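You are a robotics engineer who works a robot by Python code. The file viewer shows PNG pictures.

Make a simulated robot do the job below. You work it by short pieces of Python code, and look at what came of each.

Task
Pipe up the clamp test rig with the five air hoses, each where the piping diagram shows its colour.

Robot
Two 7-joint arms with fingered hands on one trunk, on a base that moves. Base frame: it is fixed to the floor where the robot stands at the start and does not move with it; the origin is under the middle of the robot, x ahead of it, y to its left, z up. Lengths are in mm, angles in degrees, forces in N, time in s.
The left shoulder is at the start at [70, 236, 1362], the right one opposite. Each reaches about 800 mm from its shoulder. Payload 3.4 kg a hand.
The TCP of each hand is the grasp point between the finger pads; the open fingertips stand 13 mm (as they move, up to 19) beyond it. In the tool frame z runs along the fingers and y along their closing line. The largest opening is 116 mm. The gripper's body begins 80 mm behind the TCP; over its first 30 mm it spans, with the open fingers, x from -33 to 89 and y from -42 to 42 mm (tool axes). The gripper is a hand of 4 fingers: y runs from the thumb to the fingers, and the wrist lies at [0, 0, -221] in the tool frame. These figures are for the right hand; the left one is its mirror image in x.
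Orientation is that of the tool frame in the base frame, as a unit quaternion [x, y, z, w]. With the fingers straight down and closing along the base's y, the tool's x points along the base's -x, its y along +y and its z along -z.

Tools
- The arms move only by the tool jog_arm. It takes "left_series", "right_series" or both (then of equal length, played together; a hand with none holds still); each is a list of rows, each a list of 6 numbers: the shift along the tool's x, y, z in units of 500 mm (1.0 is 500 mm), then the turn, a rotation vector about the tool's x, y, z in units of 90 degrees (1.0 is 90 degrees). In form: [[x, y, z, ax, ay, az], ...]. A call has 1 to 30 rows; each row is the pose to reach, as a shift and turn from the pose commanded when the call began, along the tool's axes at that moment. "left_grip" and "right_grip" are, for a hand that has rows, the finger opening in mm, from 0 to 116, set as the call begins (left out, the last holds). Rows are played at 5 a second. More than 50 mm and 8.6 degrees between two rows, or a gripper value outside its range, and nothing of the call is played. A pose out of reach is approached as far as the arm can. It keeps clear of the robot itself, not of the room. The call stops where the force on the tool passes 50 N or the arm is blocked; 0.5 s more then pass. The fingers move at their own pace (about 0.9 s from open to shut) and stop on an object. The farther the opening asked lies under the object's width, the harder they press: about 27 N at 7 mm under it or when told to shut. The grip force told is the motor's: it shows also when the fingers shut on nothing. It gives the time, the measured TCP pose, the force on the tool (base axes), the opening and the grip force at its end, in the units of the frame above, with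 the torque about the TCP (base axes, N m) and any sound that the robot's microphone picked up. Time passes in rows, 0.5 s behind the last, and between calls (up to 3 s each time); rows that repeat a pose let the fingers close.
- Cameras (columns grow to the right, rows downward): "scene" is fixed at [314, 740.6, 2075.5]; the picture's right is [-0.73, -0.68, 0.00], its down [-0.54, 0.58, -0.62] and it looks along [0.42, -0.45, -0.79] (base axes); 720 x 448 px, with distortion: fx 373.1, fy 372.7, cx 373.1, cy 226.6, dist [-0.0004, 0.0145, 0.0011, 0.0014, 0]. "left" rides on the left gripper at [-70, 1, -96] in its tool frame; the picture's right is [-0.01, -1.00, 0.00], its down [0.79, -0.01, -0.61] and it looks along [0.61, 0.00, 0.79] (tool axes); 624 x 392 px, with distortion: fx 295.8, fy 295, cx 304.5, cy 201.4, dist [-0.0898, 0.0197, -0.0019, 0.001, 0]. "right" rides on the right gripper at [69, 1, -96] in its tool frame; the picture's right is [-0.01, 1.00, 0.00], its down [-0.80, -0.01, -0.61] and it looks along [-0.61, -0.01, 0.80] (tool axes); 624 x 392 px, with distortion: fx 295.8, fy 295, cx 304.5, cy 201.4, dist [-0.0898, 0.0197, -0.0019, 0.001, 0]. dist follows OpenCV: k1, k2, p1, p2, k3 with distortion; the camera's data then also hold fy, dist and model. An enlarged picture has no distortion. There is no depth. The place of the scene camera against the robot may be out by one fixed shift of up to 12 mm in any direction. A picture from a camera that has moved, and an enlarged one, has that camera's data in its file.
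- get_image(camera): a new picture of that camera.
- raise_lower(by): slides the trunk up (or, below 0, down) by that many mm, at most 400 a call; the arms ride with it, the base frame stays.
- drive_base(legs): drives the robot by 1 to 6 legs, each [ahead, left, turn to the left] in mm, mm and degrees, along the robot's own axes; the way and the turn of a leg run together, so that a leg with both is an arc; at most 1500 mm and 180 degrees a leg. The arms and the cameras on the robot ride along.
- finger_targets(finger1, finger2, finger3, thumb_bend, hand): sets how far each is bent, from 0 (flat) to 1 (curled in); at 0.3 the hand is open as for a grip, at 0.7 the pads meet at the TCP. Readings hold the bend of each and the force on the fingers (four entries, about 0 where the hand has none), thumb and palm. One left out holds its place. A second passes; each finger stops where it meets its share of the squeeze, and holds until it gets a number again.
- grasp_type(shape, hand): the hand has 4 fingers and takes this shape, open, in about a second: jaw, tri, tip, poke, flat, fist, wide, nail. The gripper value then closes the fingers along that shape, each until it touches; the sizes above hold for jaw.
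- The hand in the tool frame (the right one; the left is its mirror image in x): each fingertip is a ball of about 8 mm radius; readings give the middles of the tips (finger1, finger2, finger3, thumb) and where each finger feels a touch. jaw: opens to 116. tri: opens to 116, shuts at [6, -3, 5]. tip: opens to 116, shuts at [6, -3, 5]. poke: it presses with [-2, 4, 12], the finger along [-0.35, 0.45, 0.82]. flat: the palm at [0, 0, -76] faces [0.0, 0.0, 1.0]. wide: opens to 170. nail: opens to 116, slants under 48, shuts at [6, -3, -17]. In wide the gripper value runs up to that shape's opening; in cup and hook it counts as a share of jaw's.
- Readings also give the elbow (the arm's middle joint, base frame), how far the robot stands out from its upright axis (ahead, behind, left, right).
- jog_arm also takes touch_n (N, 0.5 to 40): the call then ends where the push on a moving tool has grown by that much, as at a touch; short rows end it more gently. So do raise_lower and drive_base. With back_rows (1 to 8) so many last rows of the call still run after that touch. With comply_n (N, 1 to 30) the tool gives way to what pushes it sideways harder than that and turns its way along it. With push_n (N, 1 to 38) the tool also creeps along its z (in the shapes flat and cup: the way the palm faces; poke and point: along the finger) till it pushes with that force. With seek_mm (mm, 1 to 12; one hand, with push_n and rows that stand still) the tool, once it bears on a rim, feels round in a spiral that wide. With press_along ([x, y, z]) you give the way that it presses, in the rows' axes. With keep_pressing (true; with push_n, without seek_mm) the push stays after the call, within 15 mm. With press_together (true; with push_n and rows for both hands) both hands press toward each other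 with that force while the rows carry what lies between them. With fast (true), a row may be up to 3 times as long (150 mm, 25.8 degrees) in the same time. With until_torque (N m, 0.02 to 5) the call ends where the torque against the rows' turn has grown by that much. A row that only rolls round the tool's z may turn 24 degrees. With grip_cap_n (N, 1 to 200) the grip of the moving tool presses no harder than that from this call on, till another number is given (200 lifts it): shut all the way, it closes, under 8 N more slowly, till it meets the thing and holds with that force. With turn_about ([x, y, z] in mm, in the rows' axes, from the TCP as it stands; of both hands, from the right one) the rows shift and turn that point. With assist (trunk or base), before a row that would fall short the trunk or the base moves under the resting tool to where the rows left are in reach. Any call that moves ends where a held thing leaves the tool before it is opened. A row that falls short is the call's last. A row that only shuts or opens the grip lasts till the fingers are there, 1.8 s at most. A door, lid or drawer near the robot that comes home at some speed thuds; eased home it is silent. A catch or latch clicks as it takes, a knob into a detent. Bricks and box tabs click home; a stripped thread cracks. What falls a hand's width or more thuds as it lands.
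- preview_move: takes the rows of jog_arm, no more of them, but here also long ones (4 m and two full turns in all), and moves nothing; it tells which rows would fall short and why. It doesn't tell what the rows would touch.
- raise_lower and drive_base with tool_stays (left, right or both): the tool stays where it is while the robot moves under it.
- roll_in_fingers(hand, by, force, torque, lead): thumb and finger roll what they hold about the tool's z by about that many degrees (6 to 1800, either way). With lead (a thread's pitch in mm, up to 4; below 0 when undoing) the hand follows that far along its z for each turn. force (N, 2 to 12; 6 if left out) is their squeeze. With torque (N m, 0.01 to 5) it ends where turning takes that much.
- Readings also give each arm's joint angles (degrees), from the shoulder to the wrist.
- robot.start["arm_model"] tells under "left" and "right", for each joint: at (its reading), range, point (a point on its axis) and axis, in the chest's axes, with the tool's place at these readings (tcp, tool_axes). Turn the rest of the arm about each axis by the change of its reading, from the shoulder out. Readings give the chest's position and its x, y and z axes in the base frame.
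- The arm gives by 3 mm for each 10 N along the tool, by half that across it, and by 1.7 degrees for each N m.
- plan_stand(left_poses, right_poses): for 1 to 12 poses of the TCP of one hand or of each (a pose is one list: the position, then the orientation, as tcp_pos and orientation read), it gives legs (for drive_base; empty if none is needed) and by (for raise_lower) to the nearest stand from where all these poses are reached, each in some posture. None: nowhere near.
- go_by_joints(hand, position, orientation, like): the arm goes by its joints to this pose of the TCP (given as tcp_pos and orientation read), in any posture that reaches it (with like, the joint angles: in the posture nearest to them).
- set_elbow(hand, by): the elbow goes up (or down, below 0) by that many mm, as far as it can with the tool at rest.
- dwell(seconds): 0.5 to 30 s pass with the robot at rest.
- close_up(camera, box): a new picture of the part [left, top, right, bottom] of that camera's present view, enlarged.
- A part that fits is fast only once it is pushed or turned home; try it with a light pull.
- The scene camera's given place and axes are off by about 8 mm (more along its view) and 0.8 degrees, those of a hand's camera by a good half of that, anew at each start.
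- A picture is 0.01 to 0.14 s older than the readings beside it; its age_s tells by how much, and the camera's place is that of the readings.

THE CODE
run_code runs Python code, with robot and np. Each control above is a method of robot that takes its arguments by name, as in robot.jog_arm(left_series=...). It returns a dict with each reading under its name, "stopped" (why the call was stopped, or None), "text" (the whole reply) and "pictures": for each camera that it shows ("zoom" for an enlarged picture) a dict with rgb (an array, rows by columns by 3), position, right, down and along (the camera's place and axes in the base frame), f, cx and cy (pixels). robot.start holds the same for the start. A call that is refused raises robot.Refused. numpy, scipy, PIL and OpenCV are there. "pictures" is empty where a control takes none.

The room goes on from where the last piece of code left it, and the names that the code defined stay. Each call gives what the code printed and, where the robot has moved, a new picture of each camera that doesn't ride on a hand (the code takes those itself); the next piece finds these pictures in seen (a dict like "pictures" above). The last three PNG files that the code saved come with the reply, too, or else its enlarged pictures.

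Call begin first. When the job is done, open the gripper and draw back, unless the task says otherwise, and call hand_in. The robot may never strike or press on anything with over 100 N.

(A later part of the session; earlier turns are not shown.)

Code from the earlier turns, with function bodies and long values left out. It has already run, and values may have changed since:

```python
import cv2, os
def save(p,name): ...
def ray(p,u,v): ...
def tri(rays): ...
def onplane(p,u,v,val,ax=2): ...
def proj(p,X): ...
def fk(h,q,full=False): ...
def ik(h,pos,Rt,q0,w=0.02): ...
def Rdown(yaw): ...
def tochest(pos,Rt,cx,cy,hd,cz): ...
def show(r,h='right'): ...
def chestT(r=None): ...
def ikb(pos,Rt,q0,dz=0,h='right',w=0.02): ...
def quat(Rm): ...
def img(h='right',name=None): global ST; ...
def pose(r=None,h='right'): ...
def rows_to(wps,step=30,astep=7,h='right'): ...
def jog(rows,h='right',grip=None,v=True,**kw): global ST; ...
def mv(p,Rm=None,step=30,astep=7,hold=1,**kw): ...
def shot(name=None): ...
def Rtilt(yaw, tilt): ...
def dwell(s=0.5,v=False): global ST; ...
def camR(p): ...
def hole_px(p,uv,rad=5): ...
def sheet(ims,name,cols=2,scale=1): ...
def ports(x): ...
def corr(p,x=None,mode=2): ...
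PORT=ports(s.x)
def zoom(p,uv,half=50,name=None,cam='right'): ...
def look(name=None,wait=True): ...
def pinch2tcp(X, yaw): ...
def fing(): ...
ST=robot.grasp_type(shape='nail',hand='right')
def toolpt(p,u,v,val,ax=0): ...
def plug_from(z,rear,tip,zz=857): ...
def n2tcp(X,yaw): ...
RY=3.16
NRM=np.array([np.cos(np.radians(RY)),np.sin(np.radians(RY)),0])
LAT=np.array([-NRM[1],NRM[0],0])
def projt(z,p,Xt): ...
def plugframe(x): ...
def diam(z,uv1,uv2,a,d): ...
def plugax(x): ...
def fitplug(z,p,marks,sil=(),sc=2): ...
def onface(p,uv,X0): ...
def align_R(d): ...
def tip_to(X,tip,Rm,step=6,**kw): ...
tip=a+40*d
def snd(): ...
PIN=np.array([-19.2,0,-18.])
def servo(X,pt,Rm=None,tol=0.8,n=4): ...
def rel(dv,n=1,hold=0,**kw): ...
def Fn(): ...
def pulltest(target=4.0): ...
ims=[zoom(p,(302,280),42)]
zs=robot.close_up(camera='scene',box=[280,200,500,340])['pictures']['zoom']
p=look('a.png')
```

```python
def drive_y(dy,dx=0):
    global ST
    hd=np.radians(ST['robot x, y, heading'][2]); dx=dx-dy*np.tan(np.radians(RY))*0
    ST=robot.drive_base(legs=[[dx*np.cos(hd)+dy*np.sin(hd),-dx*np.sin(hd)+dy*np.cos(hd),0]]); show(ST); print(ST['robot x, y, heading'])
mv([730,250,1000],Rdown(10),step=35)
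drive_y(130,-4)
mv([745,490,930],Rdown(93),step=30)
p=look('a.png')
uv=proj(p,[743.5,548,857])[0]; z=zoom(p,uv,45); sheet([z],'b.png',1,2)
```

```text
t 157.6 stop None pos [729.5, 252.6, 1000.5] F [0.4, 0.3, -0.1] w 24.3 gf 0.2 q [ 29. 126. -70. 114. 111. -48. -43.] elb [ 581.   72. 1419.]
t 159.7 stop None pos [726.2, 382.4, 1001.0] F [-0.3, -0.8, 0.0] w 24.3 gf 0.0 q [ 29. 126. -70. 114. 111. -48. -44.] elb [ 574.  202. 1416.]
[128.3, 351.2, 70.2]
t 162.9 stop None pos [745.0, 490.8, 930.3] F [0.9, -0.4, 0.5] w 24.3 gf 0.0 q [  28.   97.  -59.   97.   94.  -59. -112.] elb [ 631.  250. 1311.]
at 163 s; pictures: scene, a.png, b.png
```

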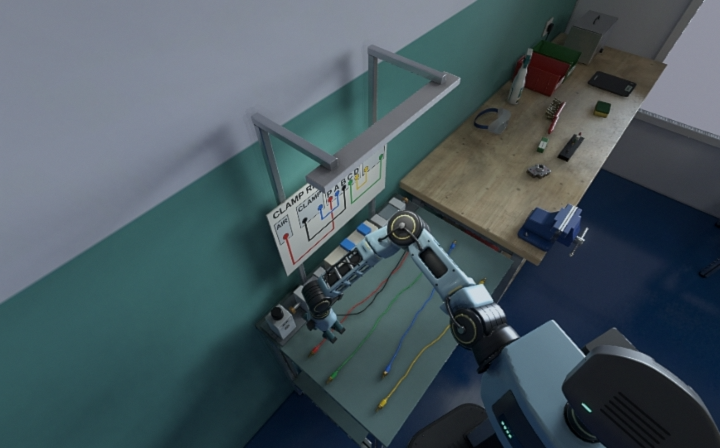

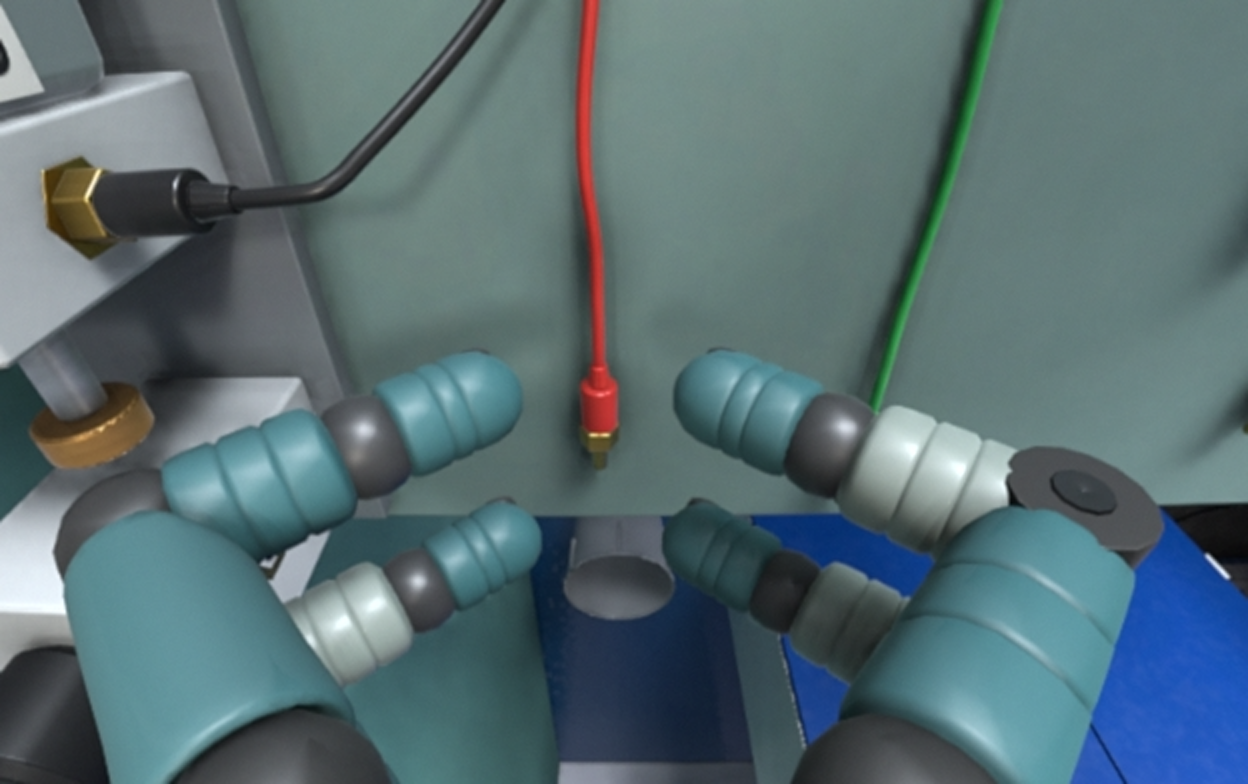

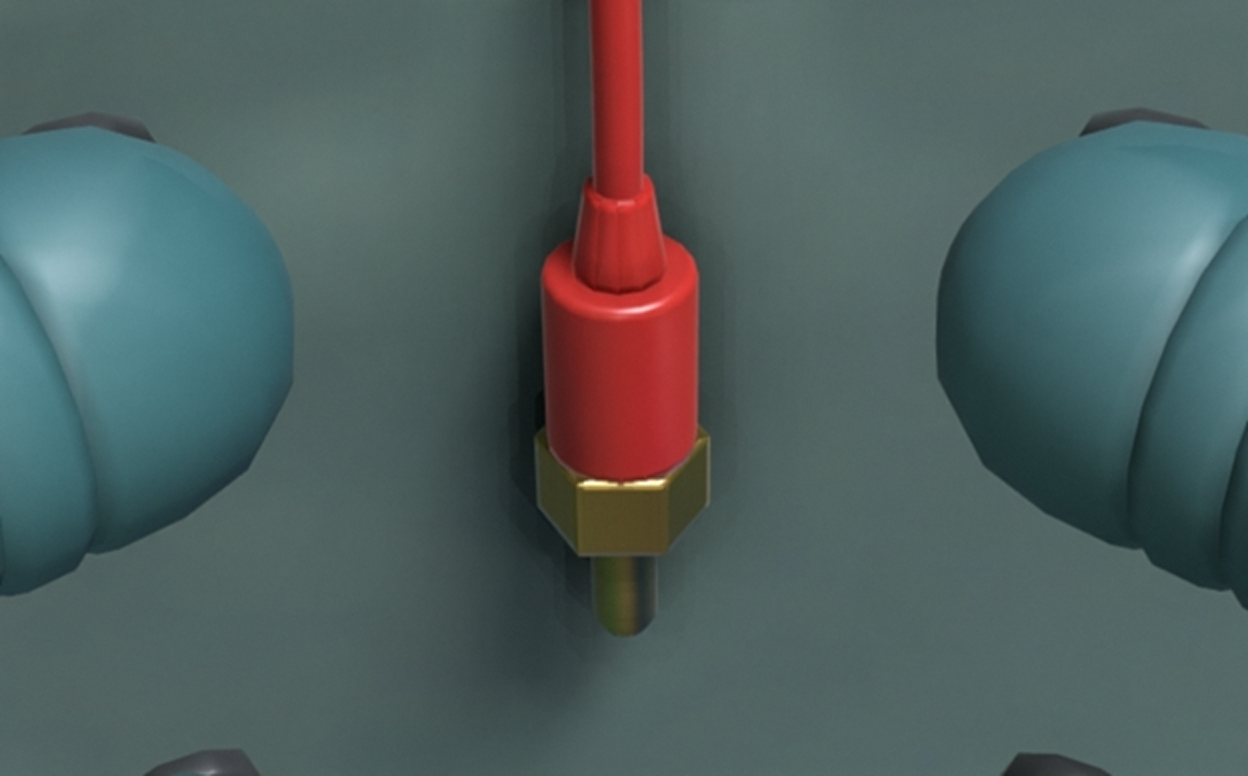

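```python
def plug2(z,rear,tip): return plug_from(z,(rear[0]/2,rear[1]/2),(tip[0]/2,tip[1]/2))
def descend(a,d,yaw,s=8,opening=24):
    G=a+d*s; Rm=Rdown(yaw)
    P,_=pose()
    mv(n2tcp([G[0],G[1],max(900,min(P[2]+17,930))],yaw),Rm,step=25,grip=opening,v=False)
    mv(n2tcp([G[0],G[1],868],yaw),Rm,step=12,v=False)
    p=servo([G[0],G[1],866.5],np.array([-19.2,0,-17.]),tol=1.2,n=3)
    return p
def grab(cap=5):
    rel([0,0,-12],8,touch_n=2.5)
    jog([[0]*6]*3,push_n=3,v=False)
    p=look(wait=False); z0=zoom(p,(302,265),50)
    jog([[0]*6]*8,push_n=3,grip=0,grip_cap_n=cap); fing()
    rel([0,0,24],3,hold=1); fing()
    p=look(); z1=zoom(p,(302,265),50)
    return z0,z1
a,d,yaw=plug2(z,(620,265),(625,615))
p=descend(a,d,yaw)
z0,z1=grab(); sheet([z0,z1],'a.png')
```

```text
rear [745.09 534.55 857.  ] tip [743.07 574.05 857.  ] yaw 92.9 len 39.6
 servo err n,lat,z [ 1.2  0.  -1.5]
 servo err n,lat,z [-0.   0.1 -0.9]
t 169.6 stop stopped in row 8 (right hand): the force on the tool changed by as much as was asked; the commanded pose now lies on the row's line, as far along as the tool got pos [746.8, 523.9, 842.9] F [-0.6, -0.4, 0.1] w 24.3 gf 0.1 q [  26.   79.  -58.   81.   84.  -58. -112.] elb [ 636.  293. 1228.]
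t 172.2 stop None pos [746.7, 524.1, 841.7] F [-0.5, 0.3, 2.4] w 0.4 gf 5.2 q [  26.   79.  -58.   81.   84.  -58. -112.] elb [ 636.  293. 1228.]
tips [[19.3, 7.8, -17.4], [-18.7, 11.7, -17.8], [-19.7, -12.5, -17.7], [18.8, -6.1, -17.0]] ff [0.1, 4.4, 4.3, 0.0, 0.0, 0.0] bend [0.75, 0.73, 0.73, 0.55]
t 173.4 stop None pos [744.7, 523.7, 864.9] F [-0.7, 0.1, -0.1] w 0.4 gf 5.0 q [  27.   82.  -57.   85.   85.  -59. -111.] elb [ 636.  284. 1245.]
tips [[19.3, 7.8, -17.4], [-18.7, 11.7, -17.8], [-19.7, -12.5, -17.7], [18.8, -6.1, -17.0]] ff [0.0, 4.4, 4.2, 0.0, 0.0, 0.1] bend [0.75, 0.73, 0.73, 0.55]
at 174 s; pictures: scene, a.png
```

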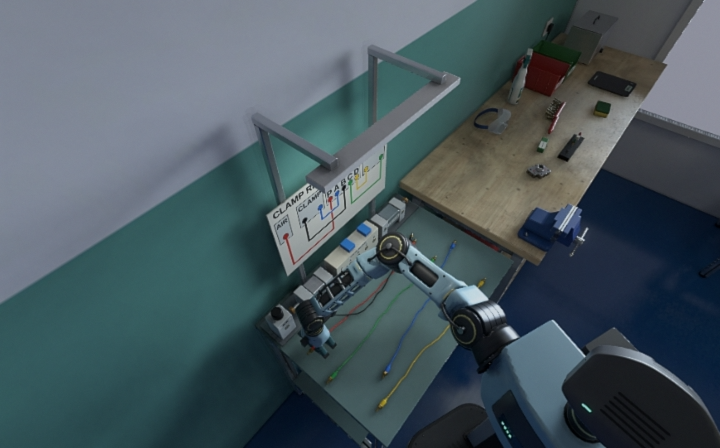

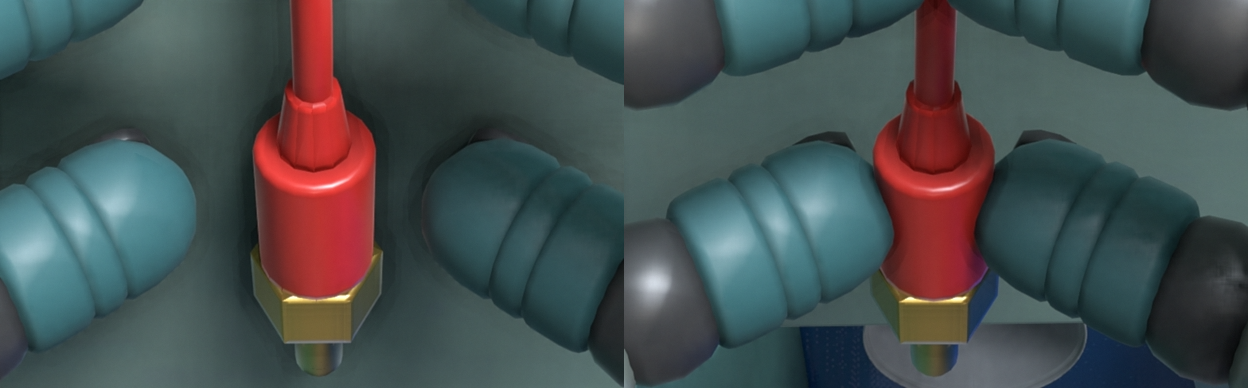

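```python
TIP=np.array([-51,0,-15.])
mv([745,575,893],Rdown(80),step=14,astep=5)
mv([750,600,895],Rdown(30),step=14,astep=5)
mv(PORT['AIR']-NRM*45-Rdown(RY)@TIP,Rdown(RY),step=14,astep=5); fing()
def pre(name,gap=20):
    global p,z
    mv(PORT[name]-NRM*gap-Rdown(RY)@TIP,Rdown(RY),step=10); fing()
    p=look('a.png'); z=zoom(p,(302,282),58); sheet([z],'b.png',1,2)
    print('port px',proj(p,PORT[name])*2,proj(z,PORT[name])*2)
pre('AIR')
```

```text
t 175.3 stop None pos [746.8, 576.1, 894.8] F [-0.6, 0.2, -0.2] w 0.4 gf 5.2 q [ 34.  76. -54.  82.  80. -70. -96.] elb [ 636.  309. 1228.]
t 178.0 stop None pos [748.6, 599.4, 894.5] F [0.4, -0.8, 0.4] w 0.4 gf 5.0 q [ 36.  70. -51.  76.  76. -73. -47.] elb [ 631.  333. 1207.]
t 179.8 stop None pos [749.8, 557.0, 896.0] F [-0.8, 0.1, -1.0] w 0.4 gf 5.2 q [ 28.  78. -49.  83.  82. -68. -21.] elb [ 636.  298. 1231.]
tips [[19.3, 7.8, -17.4], [-18.7, 11.7, -17.8], [-19.7, -12.5, -17.7], [18.8, -6.1, -17.0]] ff [0.0, 4.2, 4.1, 0.1, 0.1, 0.0] bend [0.75, 0.73, 0.73, 0.55]
t 180.9 stop None pos [775.0, 559.6, 896.6] F [0.2, 0.9, 0.4] w 0.4 gf 5.0 q [ 30.  76. -48.  76.  82. -70. -26.] elb [ 633.  302. 1224.]
tips [[19.3, 7.8, -17.4], [-18.7, 11.7, -17.8], [-19.7, -12.5, -17.7], [18.8, -6.1, -17.0]] ff [0.0, 4.3, 4.0, 0.0, 0.0, 0.0] bend [0.75, 0.73, 0.73, 0.55]
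port px [[605.93 663.11]] [[634.62 709.03]]
at 181 s; pictures: scene, a.png, b.png
```

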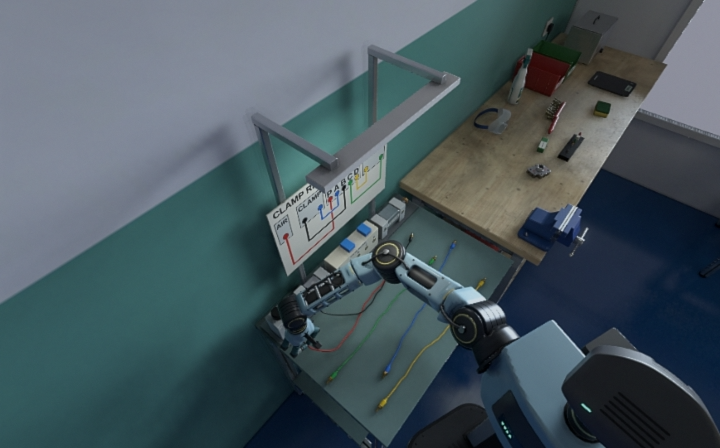

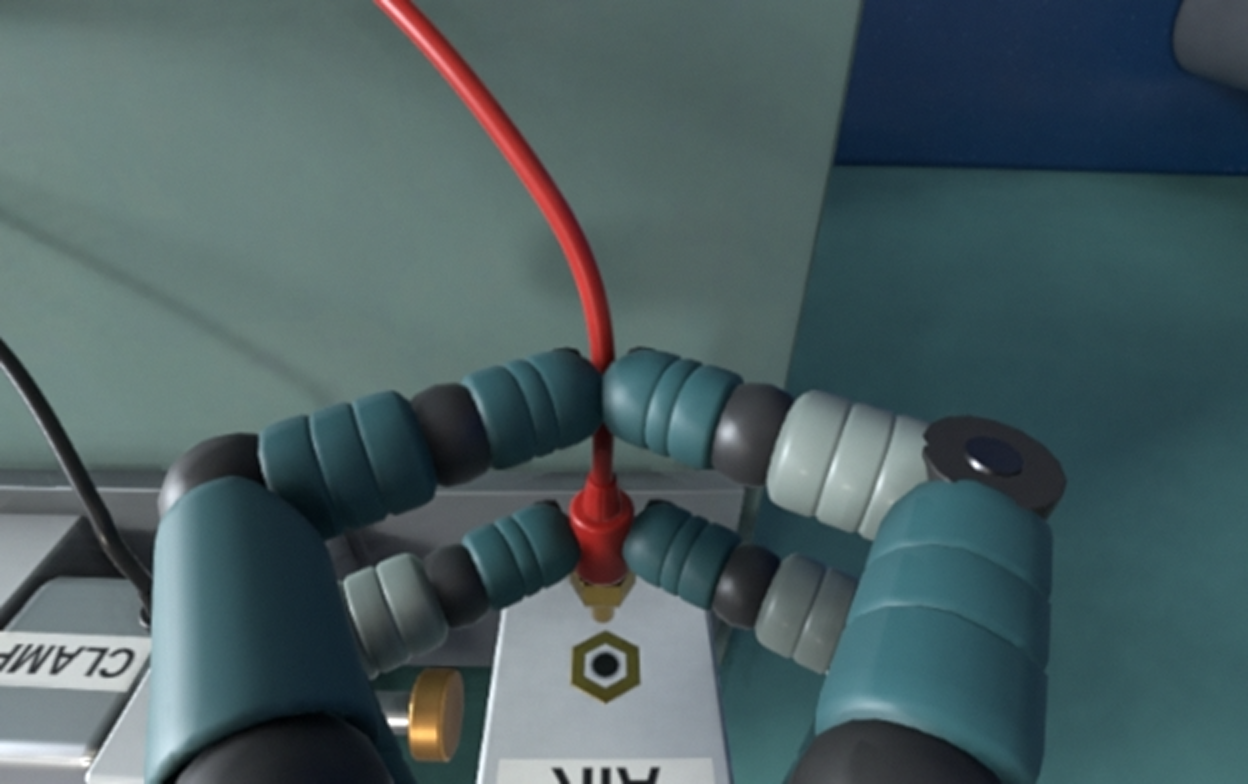

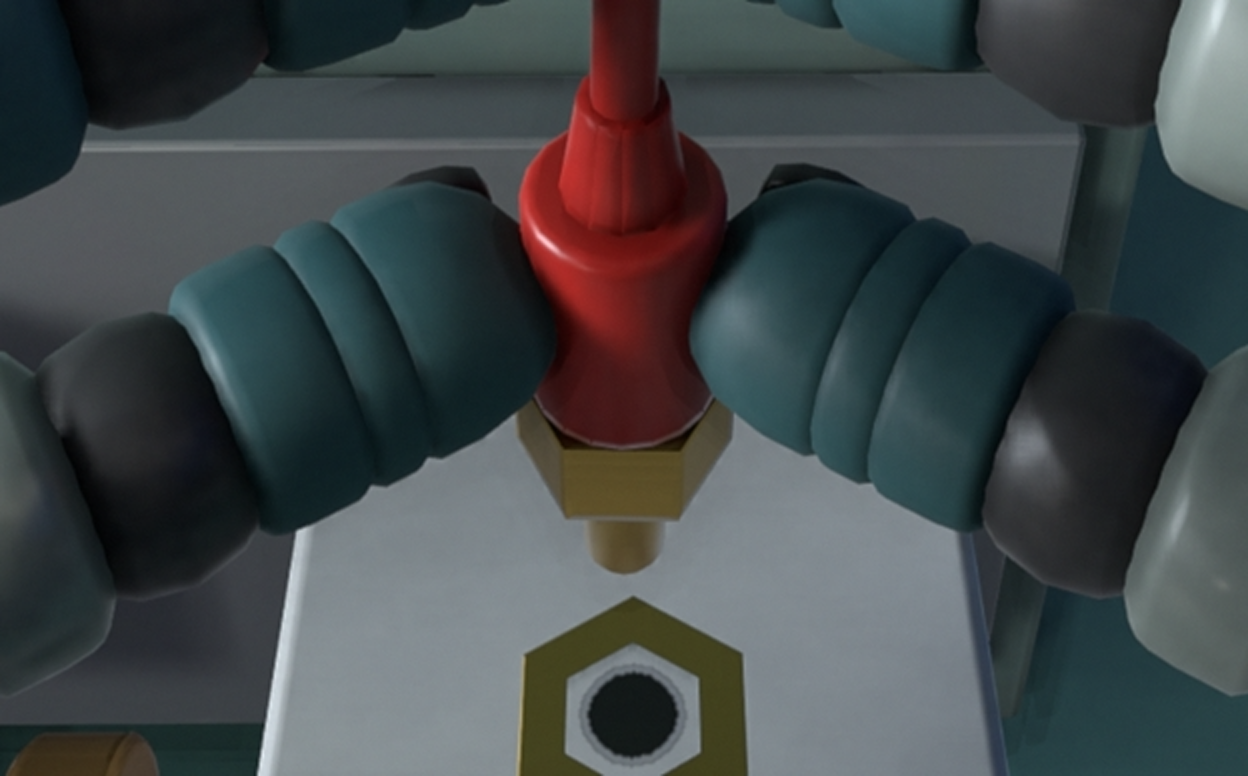

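```python
def fit_lm(z,p,rear,rel_,hr1,hr2,hf1,hf2,ptop,sl,sr,pl=None,pr=None):
    marks=[((0,0,0),rear),((-8,0,0),rel_),((18,-3.7,6.5),hr1),((18,3.7,6.5),hr2),((26,-3.7,6.5),hf1),((26,3.7,6.5),hf2),((39.5,0,2.7),ptop)]
    marks=[m for m in marks if m[1] is not None]
    sil=[(6.5,sl),(6.5,sr)]+([(3,pl),(3,pr)] if pl else [])
    return fitplug(z,p,marks,sil)
def rectify(z,X0,half=16,res=10):
    g=(np.arange(-half*res,half*res+1))/res
    LL,ZZ=np.meshgrid(g,g)
    X=X0+LL.reshape(-1,1)*LAT+ZZ.reshape(-1,1)*np.array([0,0,1.])
    uv=proj(z,X).astype(np.float32).reshape(len(g),len(g),2)
    return cv2.remap(z['rgb'],uv[...,0],uv[...,1],cv2.INTER_LINEAR,borderMode=cv2.BORDER_REPLICATE)
def hexpts(af):
    R_=af/np.sqrt(3); V=[np.array([af/2,0.]),np.array([af/2,R_/2]),np.array([0,R_]),np.array([-af/2,R_/2]),np.array([-af/2,0.])]
    return np.concatenate([np.linspace(V[i],V[i+1],20) for i in range(4)])
def findport(z,X0,rng_=4.5,inner=True):
    im=rectify(z,X0); f=np.log(im.astype(np.float32)+12); f=cv2.GaussianBlur(f,(0,0),1.2)
    G=np.sqrt((cv2.Sobel(f,cv2.CV_32F,1,0)**2+cv2.Sobel(f,cv2.CV_32F,0,1)**2).max(2)); G=np.sqrt(G)
    th=np.linspace(0.3,np.pi-0.3,30)
    T=np.r_[hexpts(18),hexpts(11),3.65*np.c_[np.cos(th),np.sin(th)]] if inner else hexpts(18)
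    Ti=np.round(T*10).astype(int)+160; n=int(rng_*10); Sx=np.zeros((2*n+1,2*n+1))
    for u,v in Ti: Sx+=G[v-n:v+n+1,u-n:u+n+1]
    iv,iu=np.unravel_index(Sx.argmax(),Sx.shape); dl,dz=(iu-n)/10,(iv-n)/10
    for u,v in Ti[::4]: cv2.circle(im,(int(u+iu-n),int(v+iv-n)),1,(255,0,255),-1)
    return X0+dl*LAT+[0,0,dz],im,(dl,dz)
a,d=fit_lm(z,p,(623,186),(625,97),(563,448),(683,449),(566,518),(679,519),(625,573),(520,210),(727,210),(587,525),(665,525))
print(onface(z,(633/2,714/2),PORT['AIR'])-PORT['AIR'])
def approach(name,a,d,gap=4.5):
    global p,z,tip,HOLE
    tip=a+40*d; RA=align_R(d); ims=[]
    tip_to(PORT[name]-NRM*(gap+2),tip,RA,v=False)
    for i in range(4):
        p=look(); z=zoom(p,(302,292),45); HOLE,im,off=findport(z,PORT[name]); P,Rm=p['T']; e=HOLE-(P+Rm@tip)
        print('port off',off,'err n,lat,z',np.round([e@NRM,e@LAT,e[2]],1))
        if np.hypot(e@LAT,e[2])<0.6 or i==3: break
        rel(0.9*((e@LAT)*LAT+[0,0,e[2]])+NRM*min(1.0,e@NRM-gap)*0.8,1,hold=1,v=False)
    sheet([z,im],'a.png')
approach('AIR',a,d)
```

```text
rear [-11.5   -0.57 -13.97] dir [-1.   -0.01  0.02] yaw 0.4 pitch up -1.1 roll -1 tip [-51.49  -0.82 -13.2 ] res [ 0.2  0.5 -0.6 -0.   1.  -0.2 -1.2  0.   0.9 -0.5 -0.4 -0.3  0.1  0.4 -0.2 -0.4 -1.4 -1.2 -0.   0.7]
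[ 0.01 -0.12  0.42]
port off (np.float64(-1.5), np.float64(1.1)) err n,lat,z [6.8 1.3 1.3]
port off (np.float64(-1.0), np.float64(1.4)) err n,lat,z [5.2 0.2 0.5]
at 184 s; pictures: scene, a.png
```

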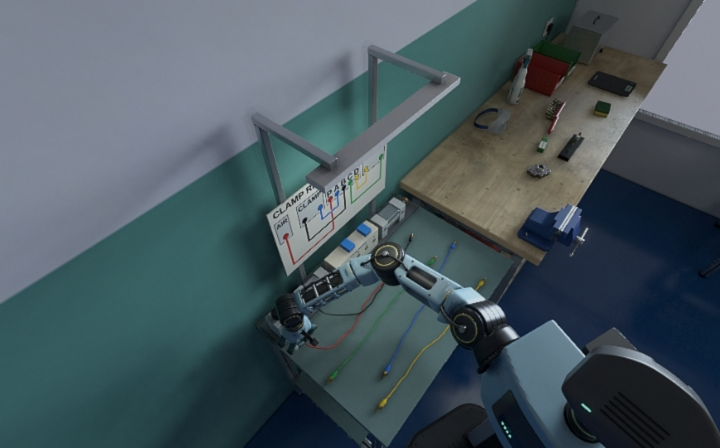

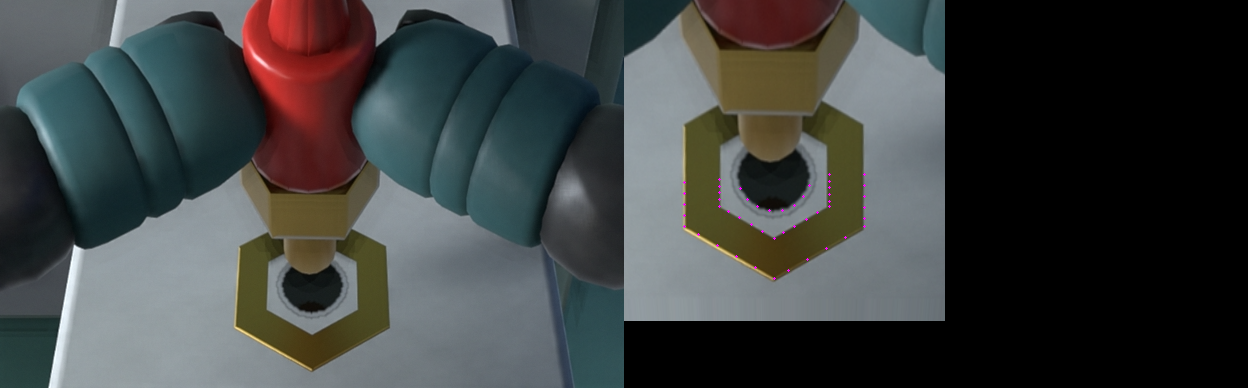

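```python
def feed(name,L=22,tn=5):
    global p,z
    rel(NRM*L,L,touch_n=tn); fing(); snd()
    p=look(); z=zoom(p,(302,280),45); P,Rm=p['T']; dep=(P+Rm@tip-PORT[name])@NRM
    H,im,off=findport(z,HOLE); e=H-(P+Rm@tip)
    print('depth',round(dep,1),'err lat,z',np.round([e@LAT,e[2]],1),'F',ST['right_mean force']); sheet([z,im],'a.png'); return dep
feed('AIR')
```

```text
t 187.9 stop stopped in row 17 (right hand): the force on the tool changed by as much as was asked; the commanded pose now lies on the row's line, as far along as the tool got pos [801.6, 561.0, 898.5] F [-1.3, 0.2, -1.4] w 0.3 gf 4.7 q [ 33.  72. -48.  68.  80. -72. -32.] elb [ 636.  318. 1218.]
tips [[19.3, 7.8, -17.4], [-18.7, 11.7, -17.8], [-19.7, -12.5, -17.7], [18.8, -6.1, -17.0]] ff [0.0, 4.2, 4.2, 0.0, 0.0, 0.1] bend [0.75, 0.73, 0.73, 0.55]
depth 7.7 err lat,z [-0.3  0.1] F [-1.18, -0.29, -0.31]
at 188 s; pictures: scene, a.png
```

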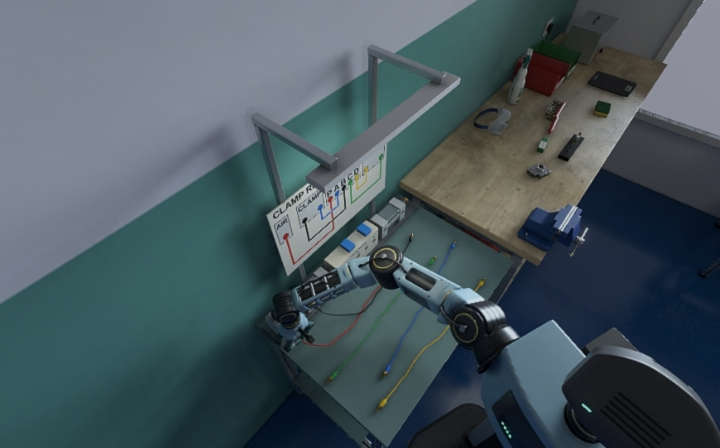

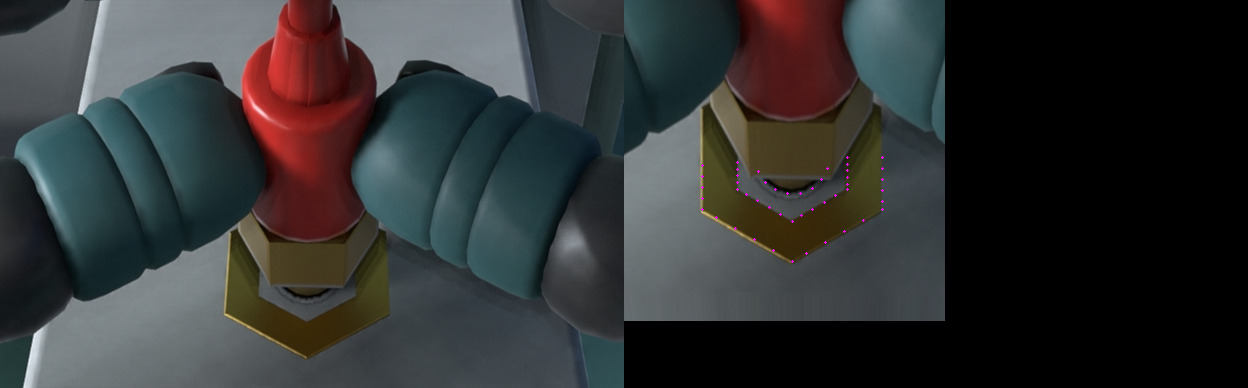

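```python
def regrip(name,push=3.0,s=7):
    global p,z
    rel(NRM*push,3,hold=2); print('Fn',round(Fn(),1))
    p=look(wait=False); P,Rm=p['T']; dep=(P+Rm@tip-PORT[name])@NRM; print('depth',round(dep,1)); ims=[zoom(p,(302,280),45)]
    jog([[0]*6]*4,grip=21)
    dep=min(dep,10)
    X=HOLE+NRM*(dep-40+s)+[0,0,-0.4]
    tip_to(X,PIN,Rtilt(RY,3),step=3,v=False)
    p=servo(X,PIN,tol=0.9); z=zoom(p,(302,280),45); ims.append(z); sheet(ims,'a.png')
regrip('AIR')
```

```text
t 189.5 stop None pos [804.7, 560.4, 898.8] F [-4.3, -1.0, -0.9] w 0.3 gf 5.1 q [ 33.  72. -48.  67.  80. -72. -33.] elb [ 636.  321. 1216.]
Fn -4.6
depth 10.0
t 191.9 stop None pos [805.5, 561.3, 898.7] F [-0.6, 0.4, -0.1] w 21.8 gf 0.1 q [ 33.  72. -48.  67.  80. -72. -32.] elb [ 636.  321. 1216.]
 servo err n,lat,z [-0.2  1.  -0.6]
 servo err n,lat,z [1.  0.4 0.2]
 servo err n,lat,z [-0.9 -0.2  1.1]
 servo err n,lat,z [-0.6 -0.1  0.1]
at 197 s; pictures: scene, a.png
```

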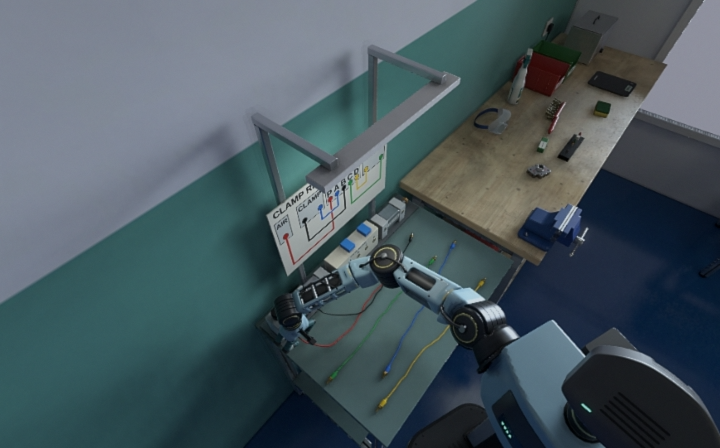

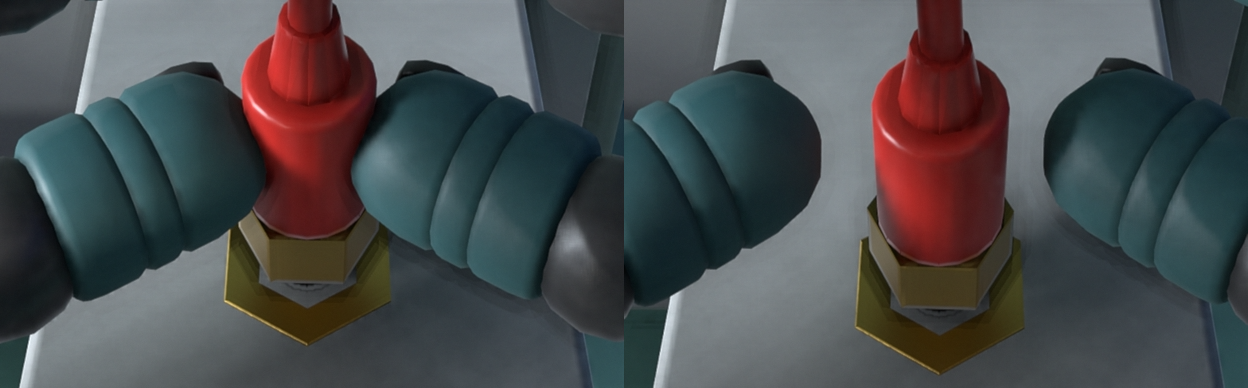

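```python
def push_home(name,fmax=32):
    global p,z
    jog([[0]*6]*6,grip=0,grip_cap_n=200); fing()
    p=look(wait=False); ims=[zoom(p,(302,280),45)]
    snapped=False
    for i in range(14):
        F=np.array(ST.get('right_mean force',ST['right_wrist_force']))
        side=np.clip(0.15*((F@LAT)*LAT+[0,0,F[2]]),-0.6,0.6)
        rel(NRM*2+side,2,hold=2,v=False); h=ST.get('heard')
        print(i,ST['right_tcp_pos'],ST['right_mean force'],ST['right_finger forces'][1:3],h or '',ST['stopped'] or '')
        if h and 'snap' in str(h): snapped=True
        if (snapped and -Fn()>19) or -Fn()>fmax or ST['stopped']: break
    p=look(wait=False); ims.append(zoom(p,(302,280),45))
    if snapped:
        pulltest(3.5); p=look(wait=False); ims.append(zoom(p,(302,280),45))
        rel(NRM*1.5,1,hold=1,v=False); jog([[0]*6]*4,grip=22)
        p=look(wait=False); ims.append(zoom(p,(302,280),45))
    sheet(ims,'a.png'); return snapped
def leave():
    rel([0,0,22]-NRM*5,4,v=False); rel([0,0,60]-NRM*25,3)
if push_home('AIR'): leave(); p=look('b.png')
```

```text
t 198.9 stop None pos [805.6, 559.7, 892.9] F [-1.1, 1.2, 1.2] w 0.0 gf 26.7 q [ 32.  73. -48.  70.  78. -70. -29.] elb [ 631.  315. 1216.]
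tips [[19.0, 6.8, -17.3], [-19.1, 12.8, -17.7], [-18.9, -9.3, -17.8], [19.5, -4.6, -17.5]] ff [0.0, 23.3, 23.1, 0.1, 0.0, 0.0] bend [0.76, 0.73, 0.74, 0.56]
0 [805.8, 559.8, 893.2] [-3.41, -0.22, 0.17] [23.1, 23.7]  
1 [805.3, 559.4, 894.2] [-5.78, -0.68, -0.27] [23.0, 23.9]  
2 [806.9, 560.5, 895.0] [-9.37, -0.6, 0.29] [23.0, 24.3]  
3 [806.9, 560.1, 895.0] [-11.11, -1.09, -0.27] [22.9, 24.4]  
4 [810.8, 559.3, 893.8] [-11.43, -1.43, 0.52] [23.2, 24.5]  
5 [812.1, 561.1, 894.2] [-10.34, -1.01, -0.08] [22.9, 24.1] snap 
6 [812.3, 561.1, 894.0] [-13.05, -1.7, 0.32] [23.2, 24.8]  
7 [812.6, 561.1, 894.0] [-17.32, -1.21, -0.24] [23.3, 24.7]  
8 [813.6, 559.9, 894.4] [-22.88, -2.07, -0.37] [22.7, 25.2]  
pull 3.3 at [811.5 560.3 893.3]
t 212.1 stop None pos [811.2, 559.5, 892.8] F [1.0, -0.1, -0.2] w 22.0 gf 0.1 q [ 32.  72. -48.  68.  78. -70. -31.] elb [ 634.  320. 1216.]
t 214.4 stop None pos [782.1, 556.1, 977.0] F [0.3, -1.3, 0.3] w 22.0 gf 0.0 q [ 32.  84. -44.  86.  82. -77. -22.] elb [ 640.  288. 1265.]
at 215 s; pictures: scene, a.png, b.png
```

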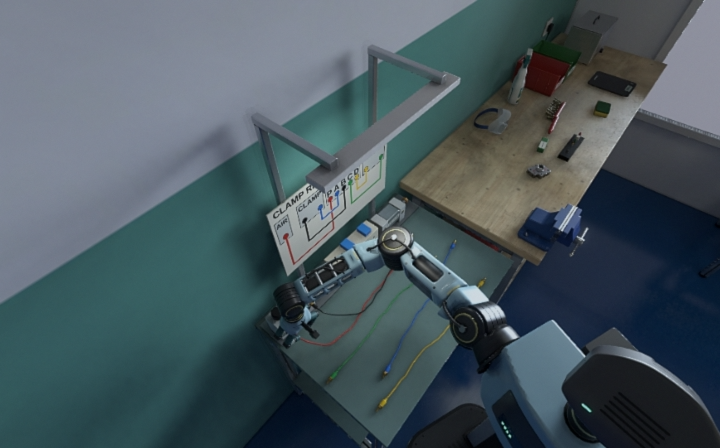

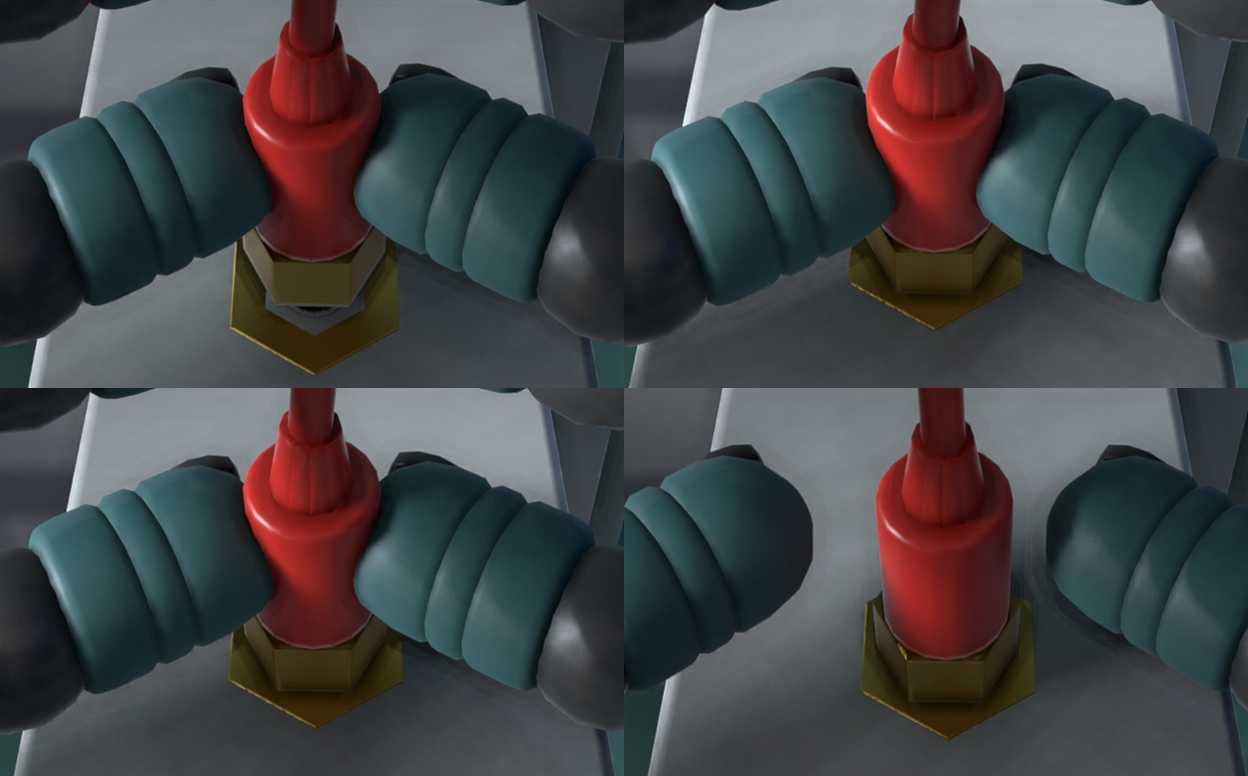

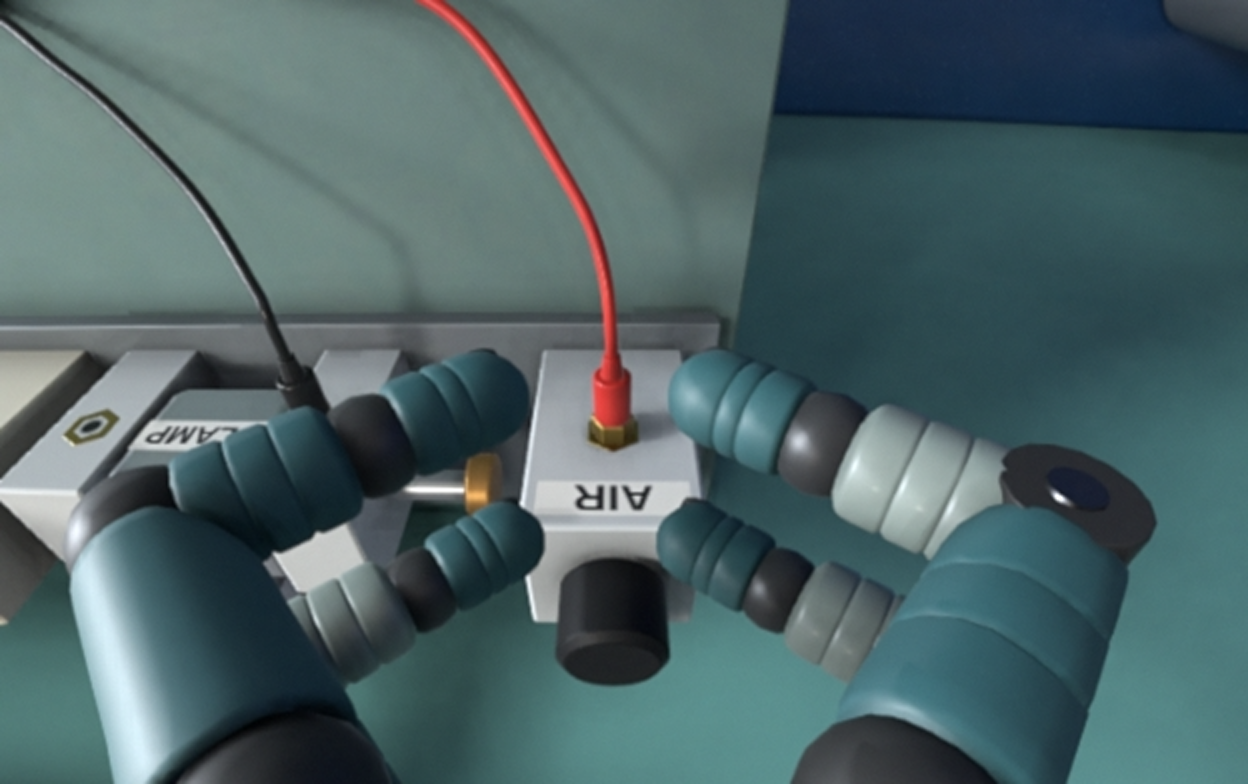

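```python
mv([740,400,1000],Rdown(-20),step=35)
drive_y(-190,6)
mv([765,110,960],Rdown(-65),step=30)
p=look('a.png')
zs=robot.close_up(camera='scene',box=[280,200,500,340])['pictures']['zoom']; save(zs,'b.png')
```

```text
t 216.7 stop None pos [738.6, 400.2, 999.0] F [-0.7, 0.0, -0.1] w 22.0 gf 0.1 q [ 29. 122. -68. 110. 110. -51. -12.] elb [ 588.  208. 1406.]
t 218.7 stop None pos [744.2, 210.1, 998.6] F [-0.1, 0.7, 0.2] w 22.0 gf 0.0 q [ 29. 122. -67. 110. 110. -51. -12.] elb [ 590.   16. 1401.]
[128.2, 160.7, 70.2]
t 221.3 stop None pos [764.4, 110.6, 959.9] F [0.2, -0.4, 0.3] w 22.0 gf 0.0 q [ 28. 124. -84. 103. 120. -40.  12.] elb [ 582.   11. 1406.]
at 222 s; pictures: scene, a.png, b.png
```

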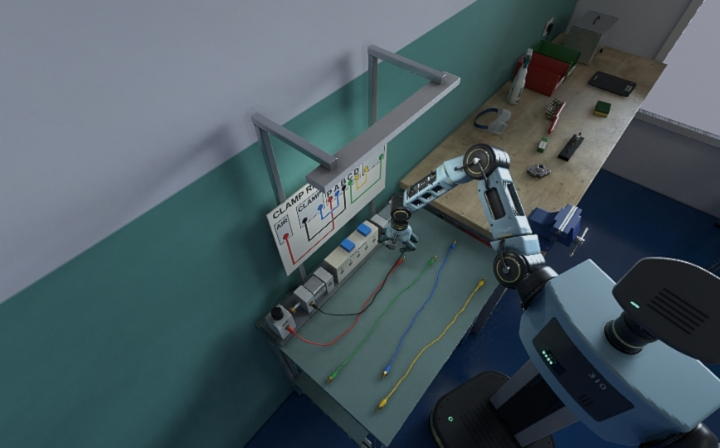

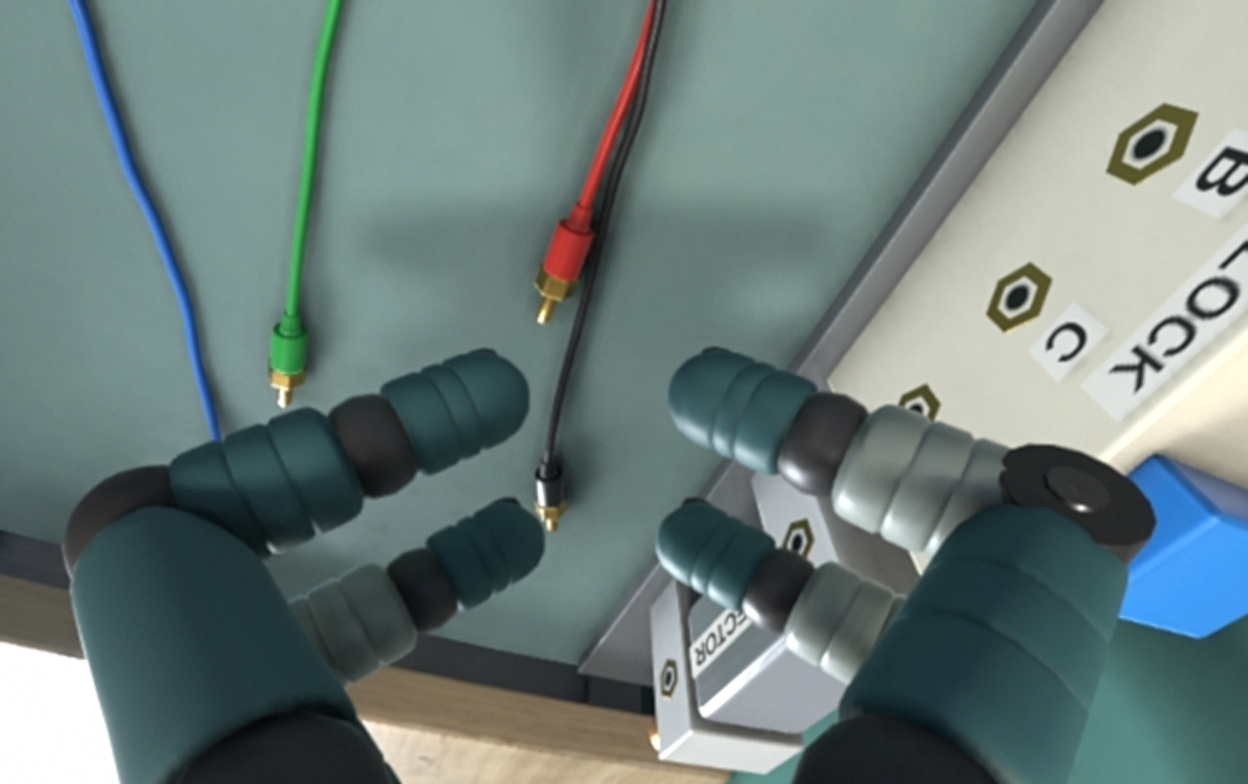

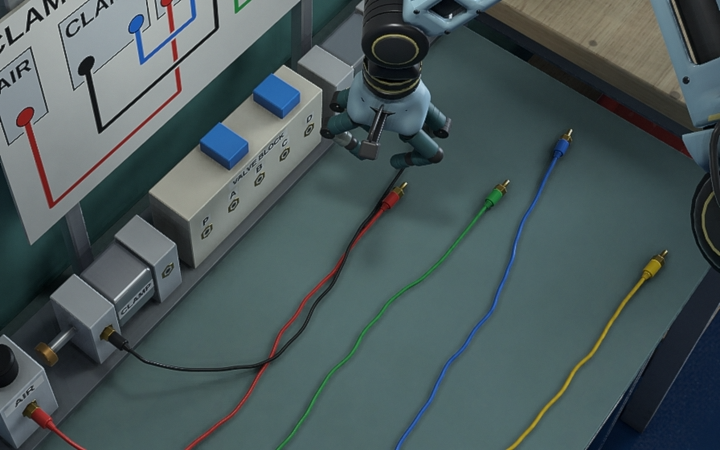

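```python
def hover(X,yaw,h=75,back=25,step=25):
    global p,z
    dd=np.array([np.cos(np.radians(yaw)),np.sin(np.radians(yaw)),0])
    mv(np.array([X[0],X[1],850+h])-dd*(back+19),Rdown(yaw),step=step)
    p=look('a.png'); uv=proj(p,np.array([X[0],X[1],857])+dd*7)[0]; z=zoom(p,uv,45); sheet([z],'b.png',1,2)
a,d,yaw=plug_from(p,(548/2,472/2),(551/2,528/2))
hover(a+8*d,yaw,h=70,back=15)
```

```text
rear [788.33  -7.25 857.  ] tip [804.03 -43.93 857.  ] yaw -66.8 len 39.9
t 223.2 stop None pos [779.3, 15.4, 919.7] F [-1.3, -0.2, 0.7] w 22.0 gf 0.0 q [  41.  120. -105.   90.  131.  -37.   -9.] elb [ 583.  -13. 1375.]
at 224 s; pictures: scene, a.png, b.png
```

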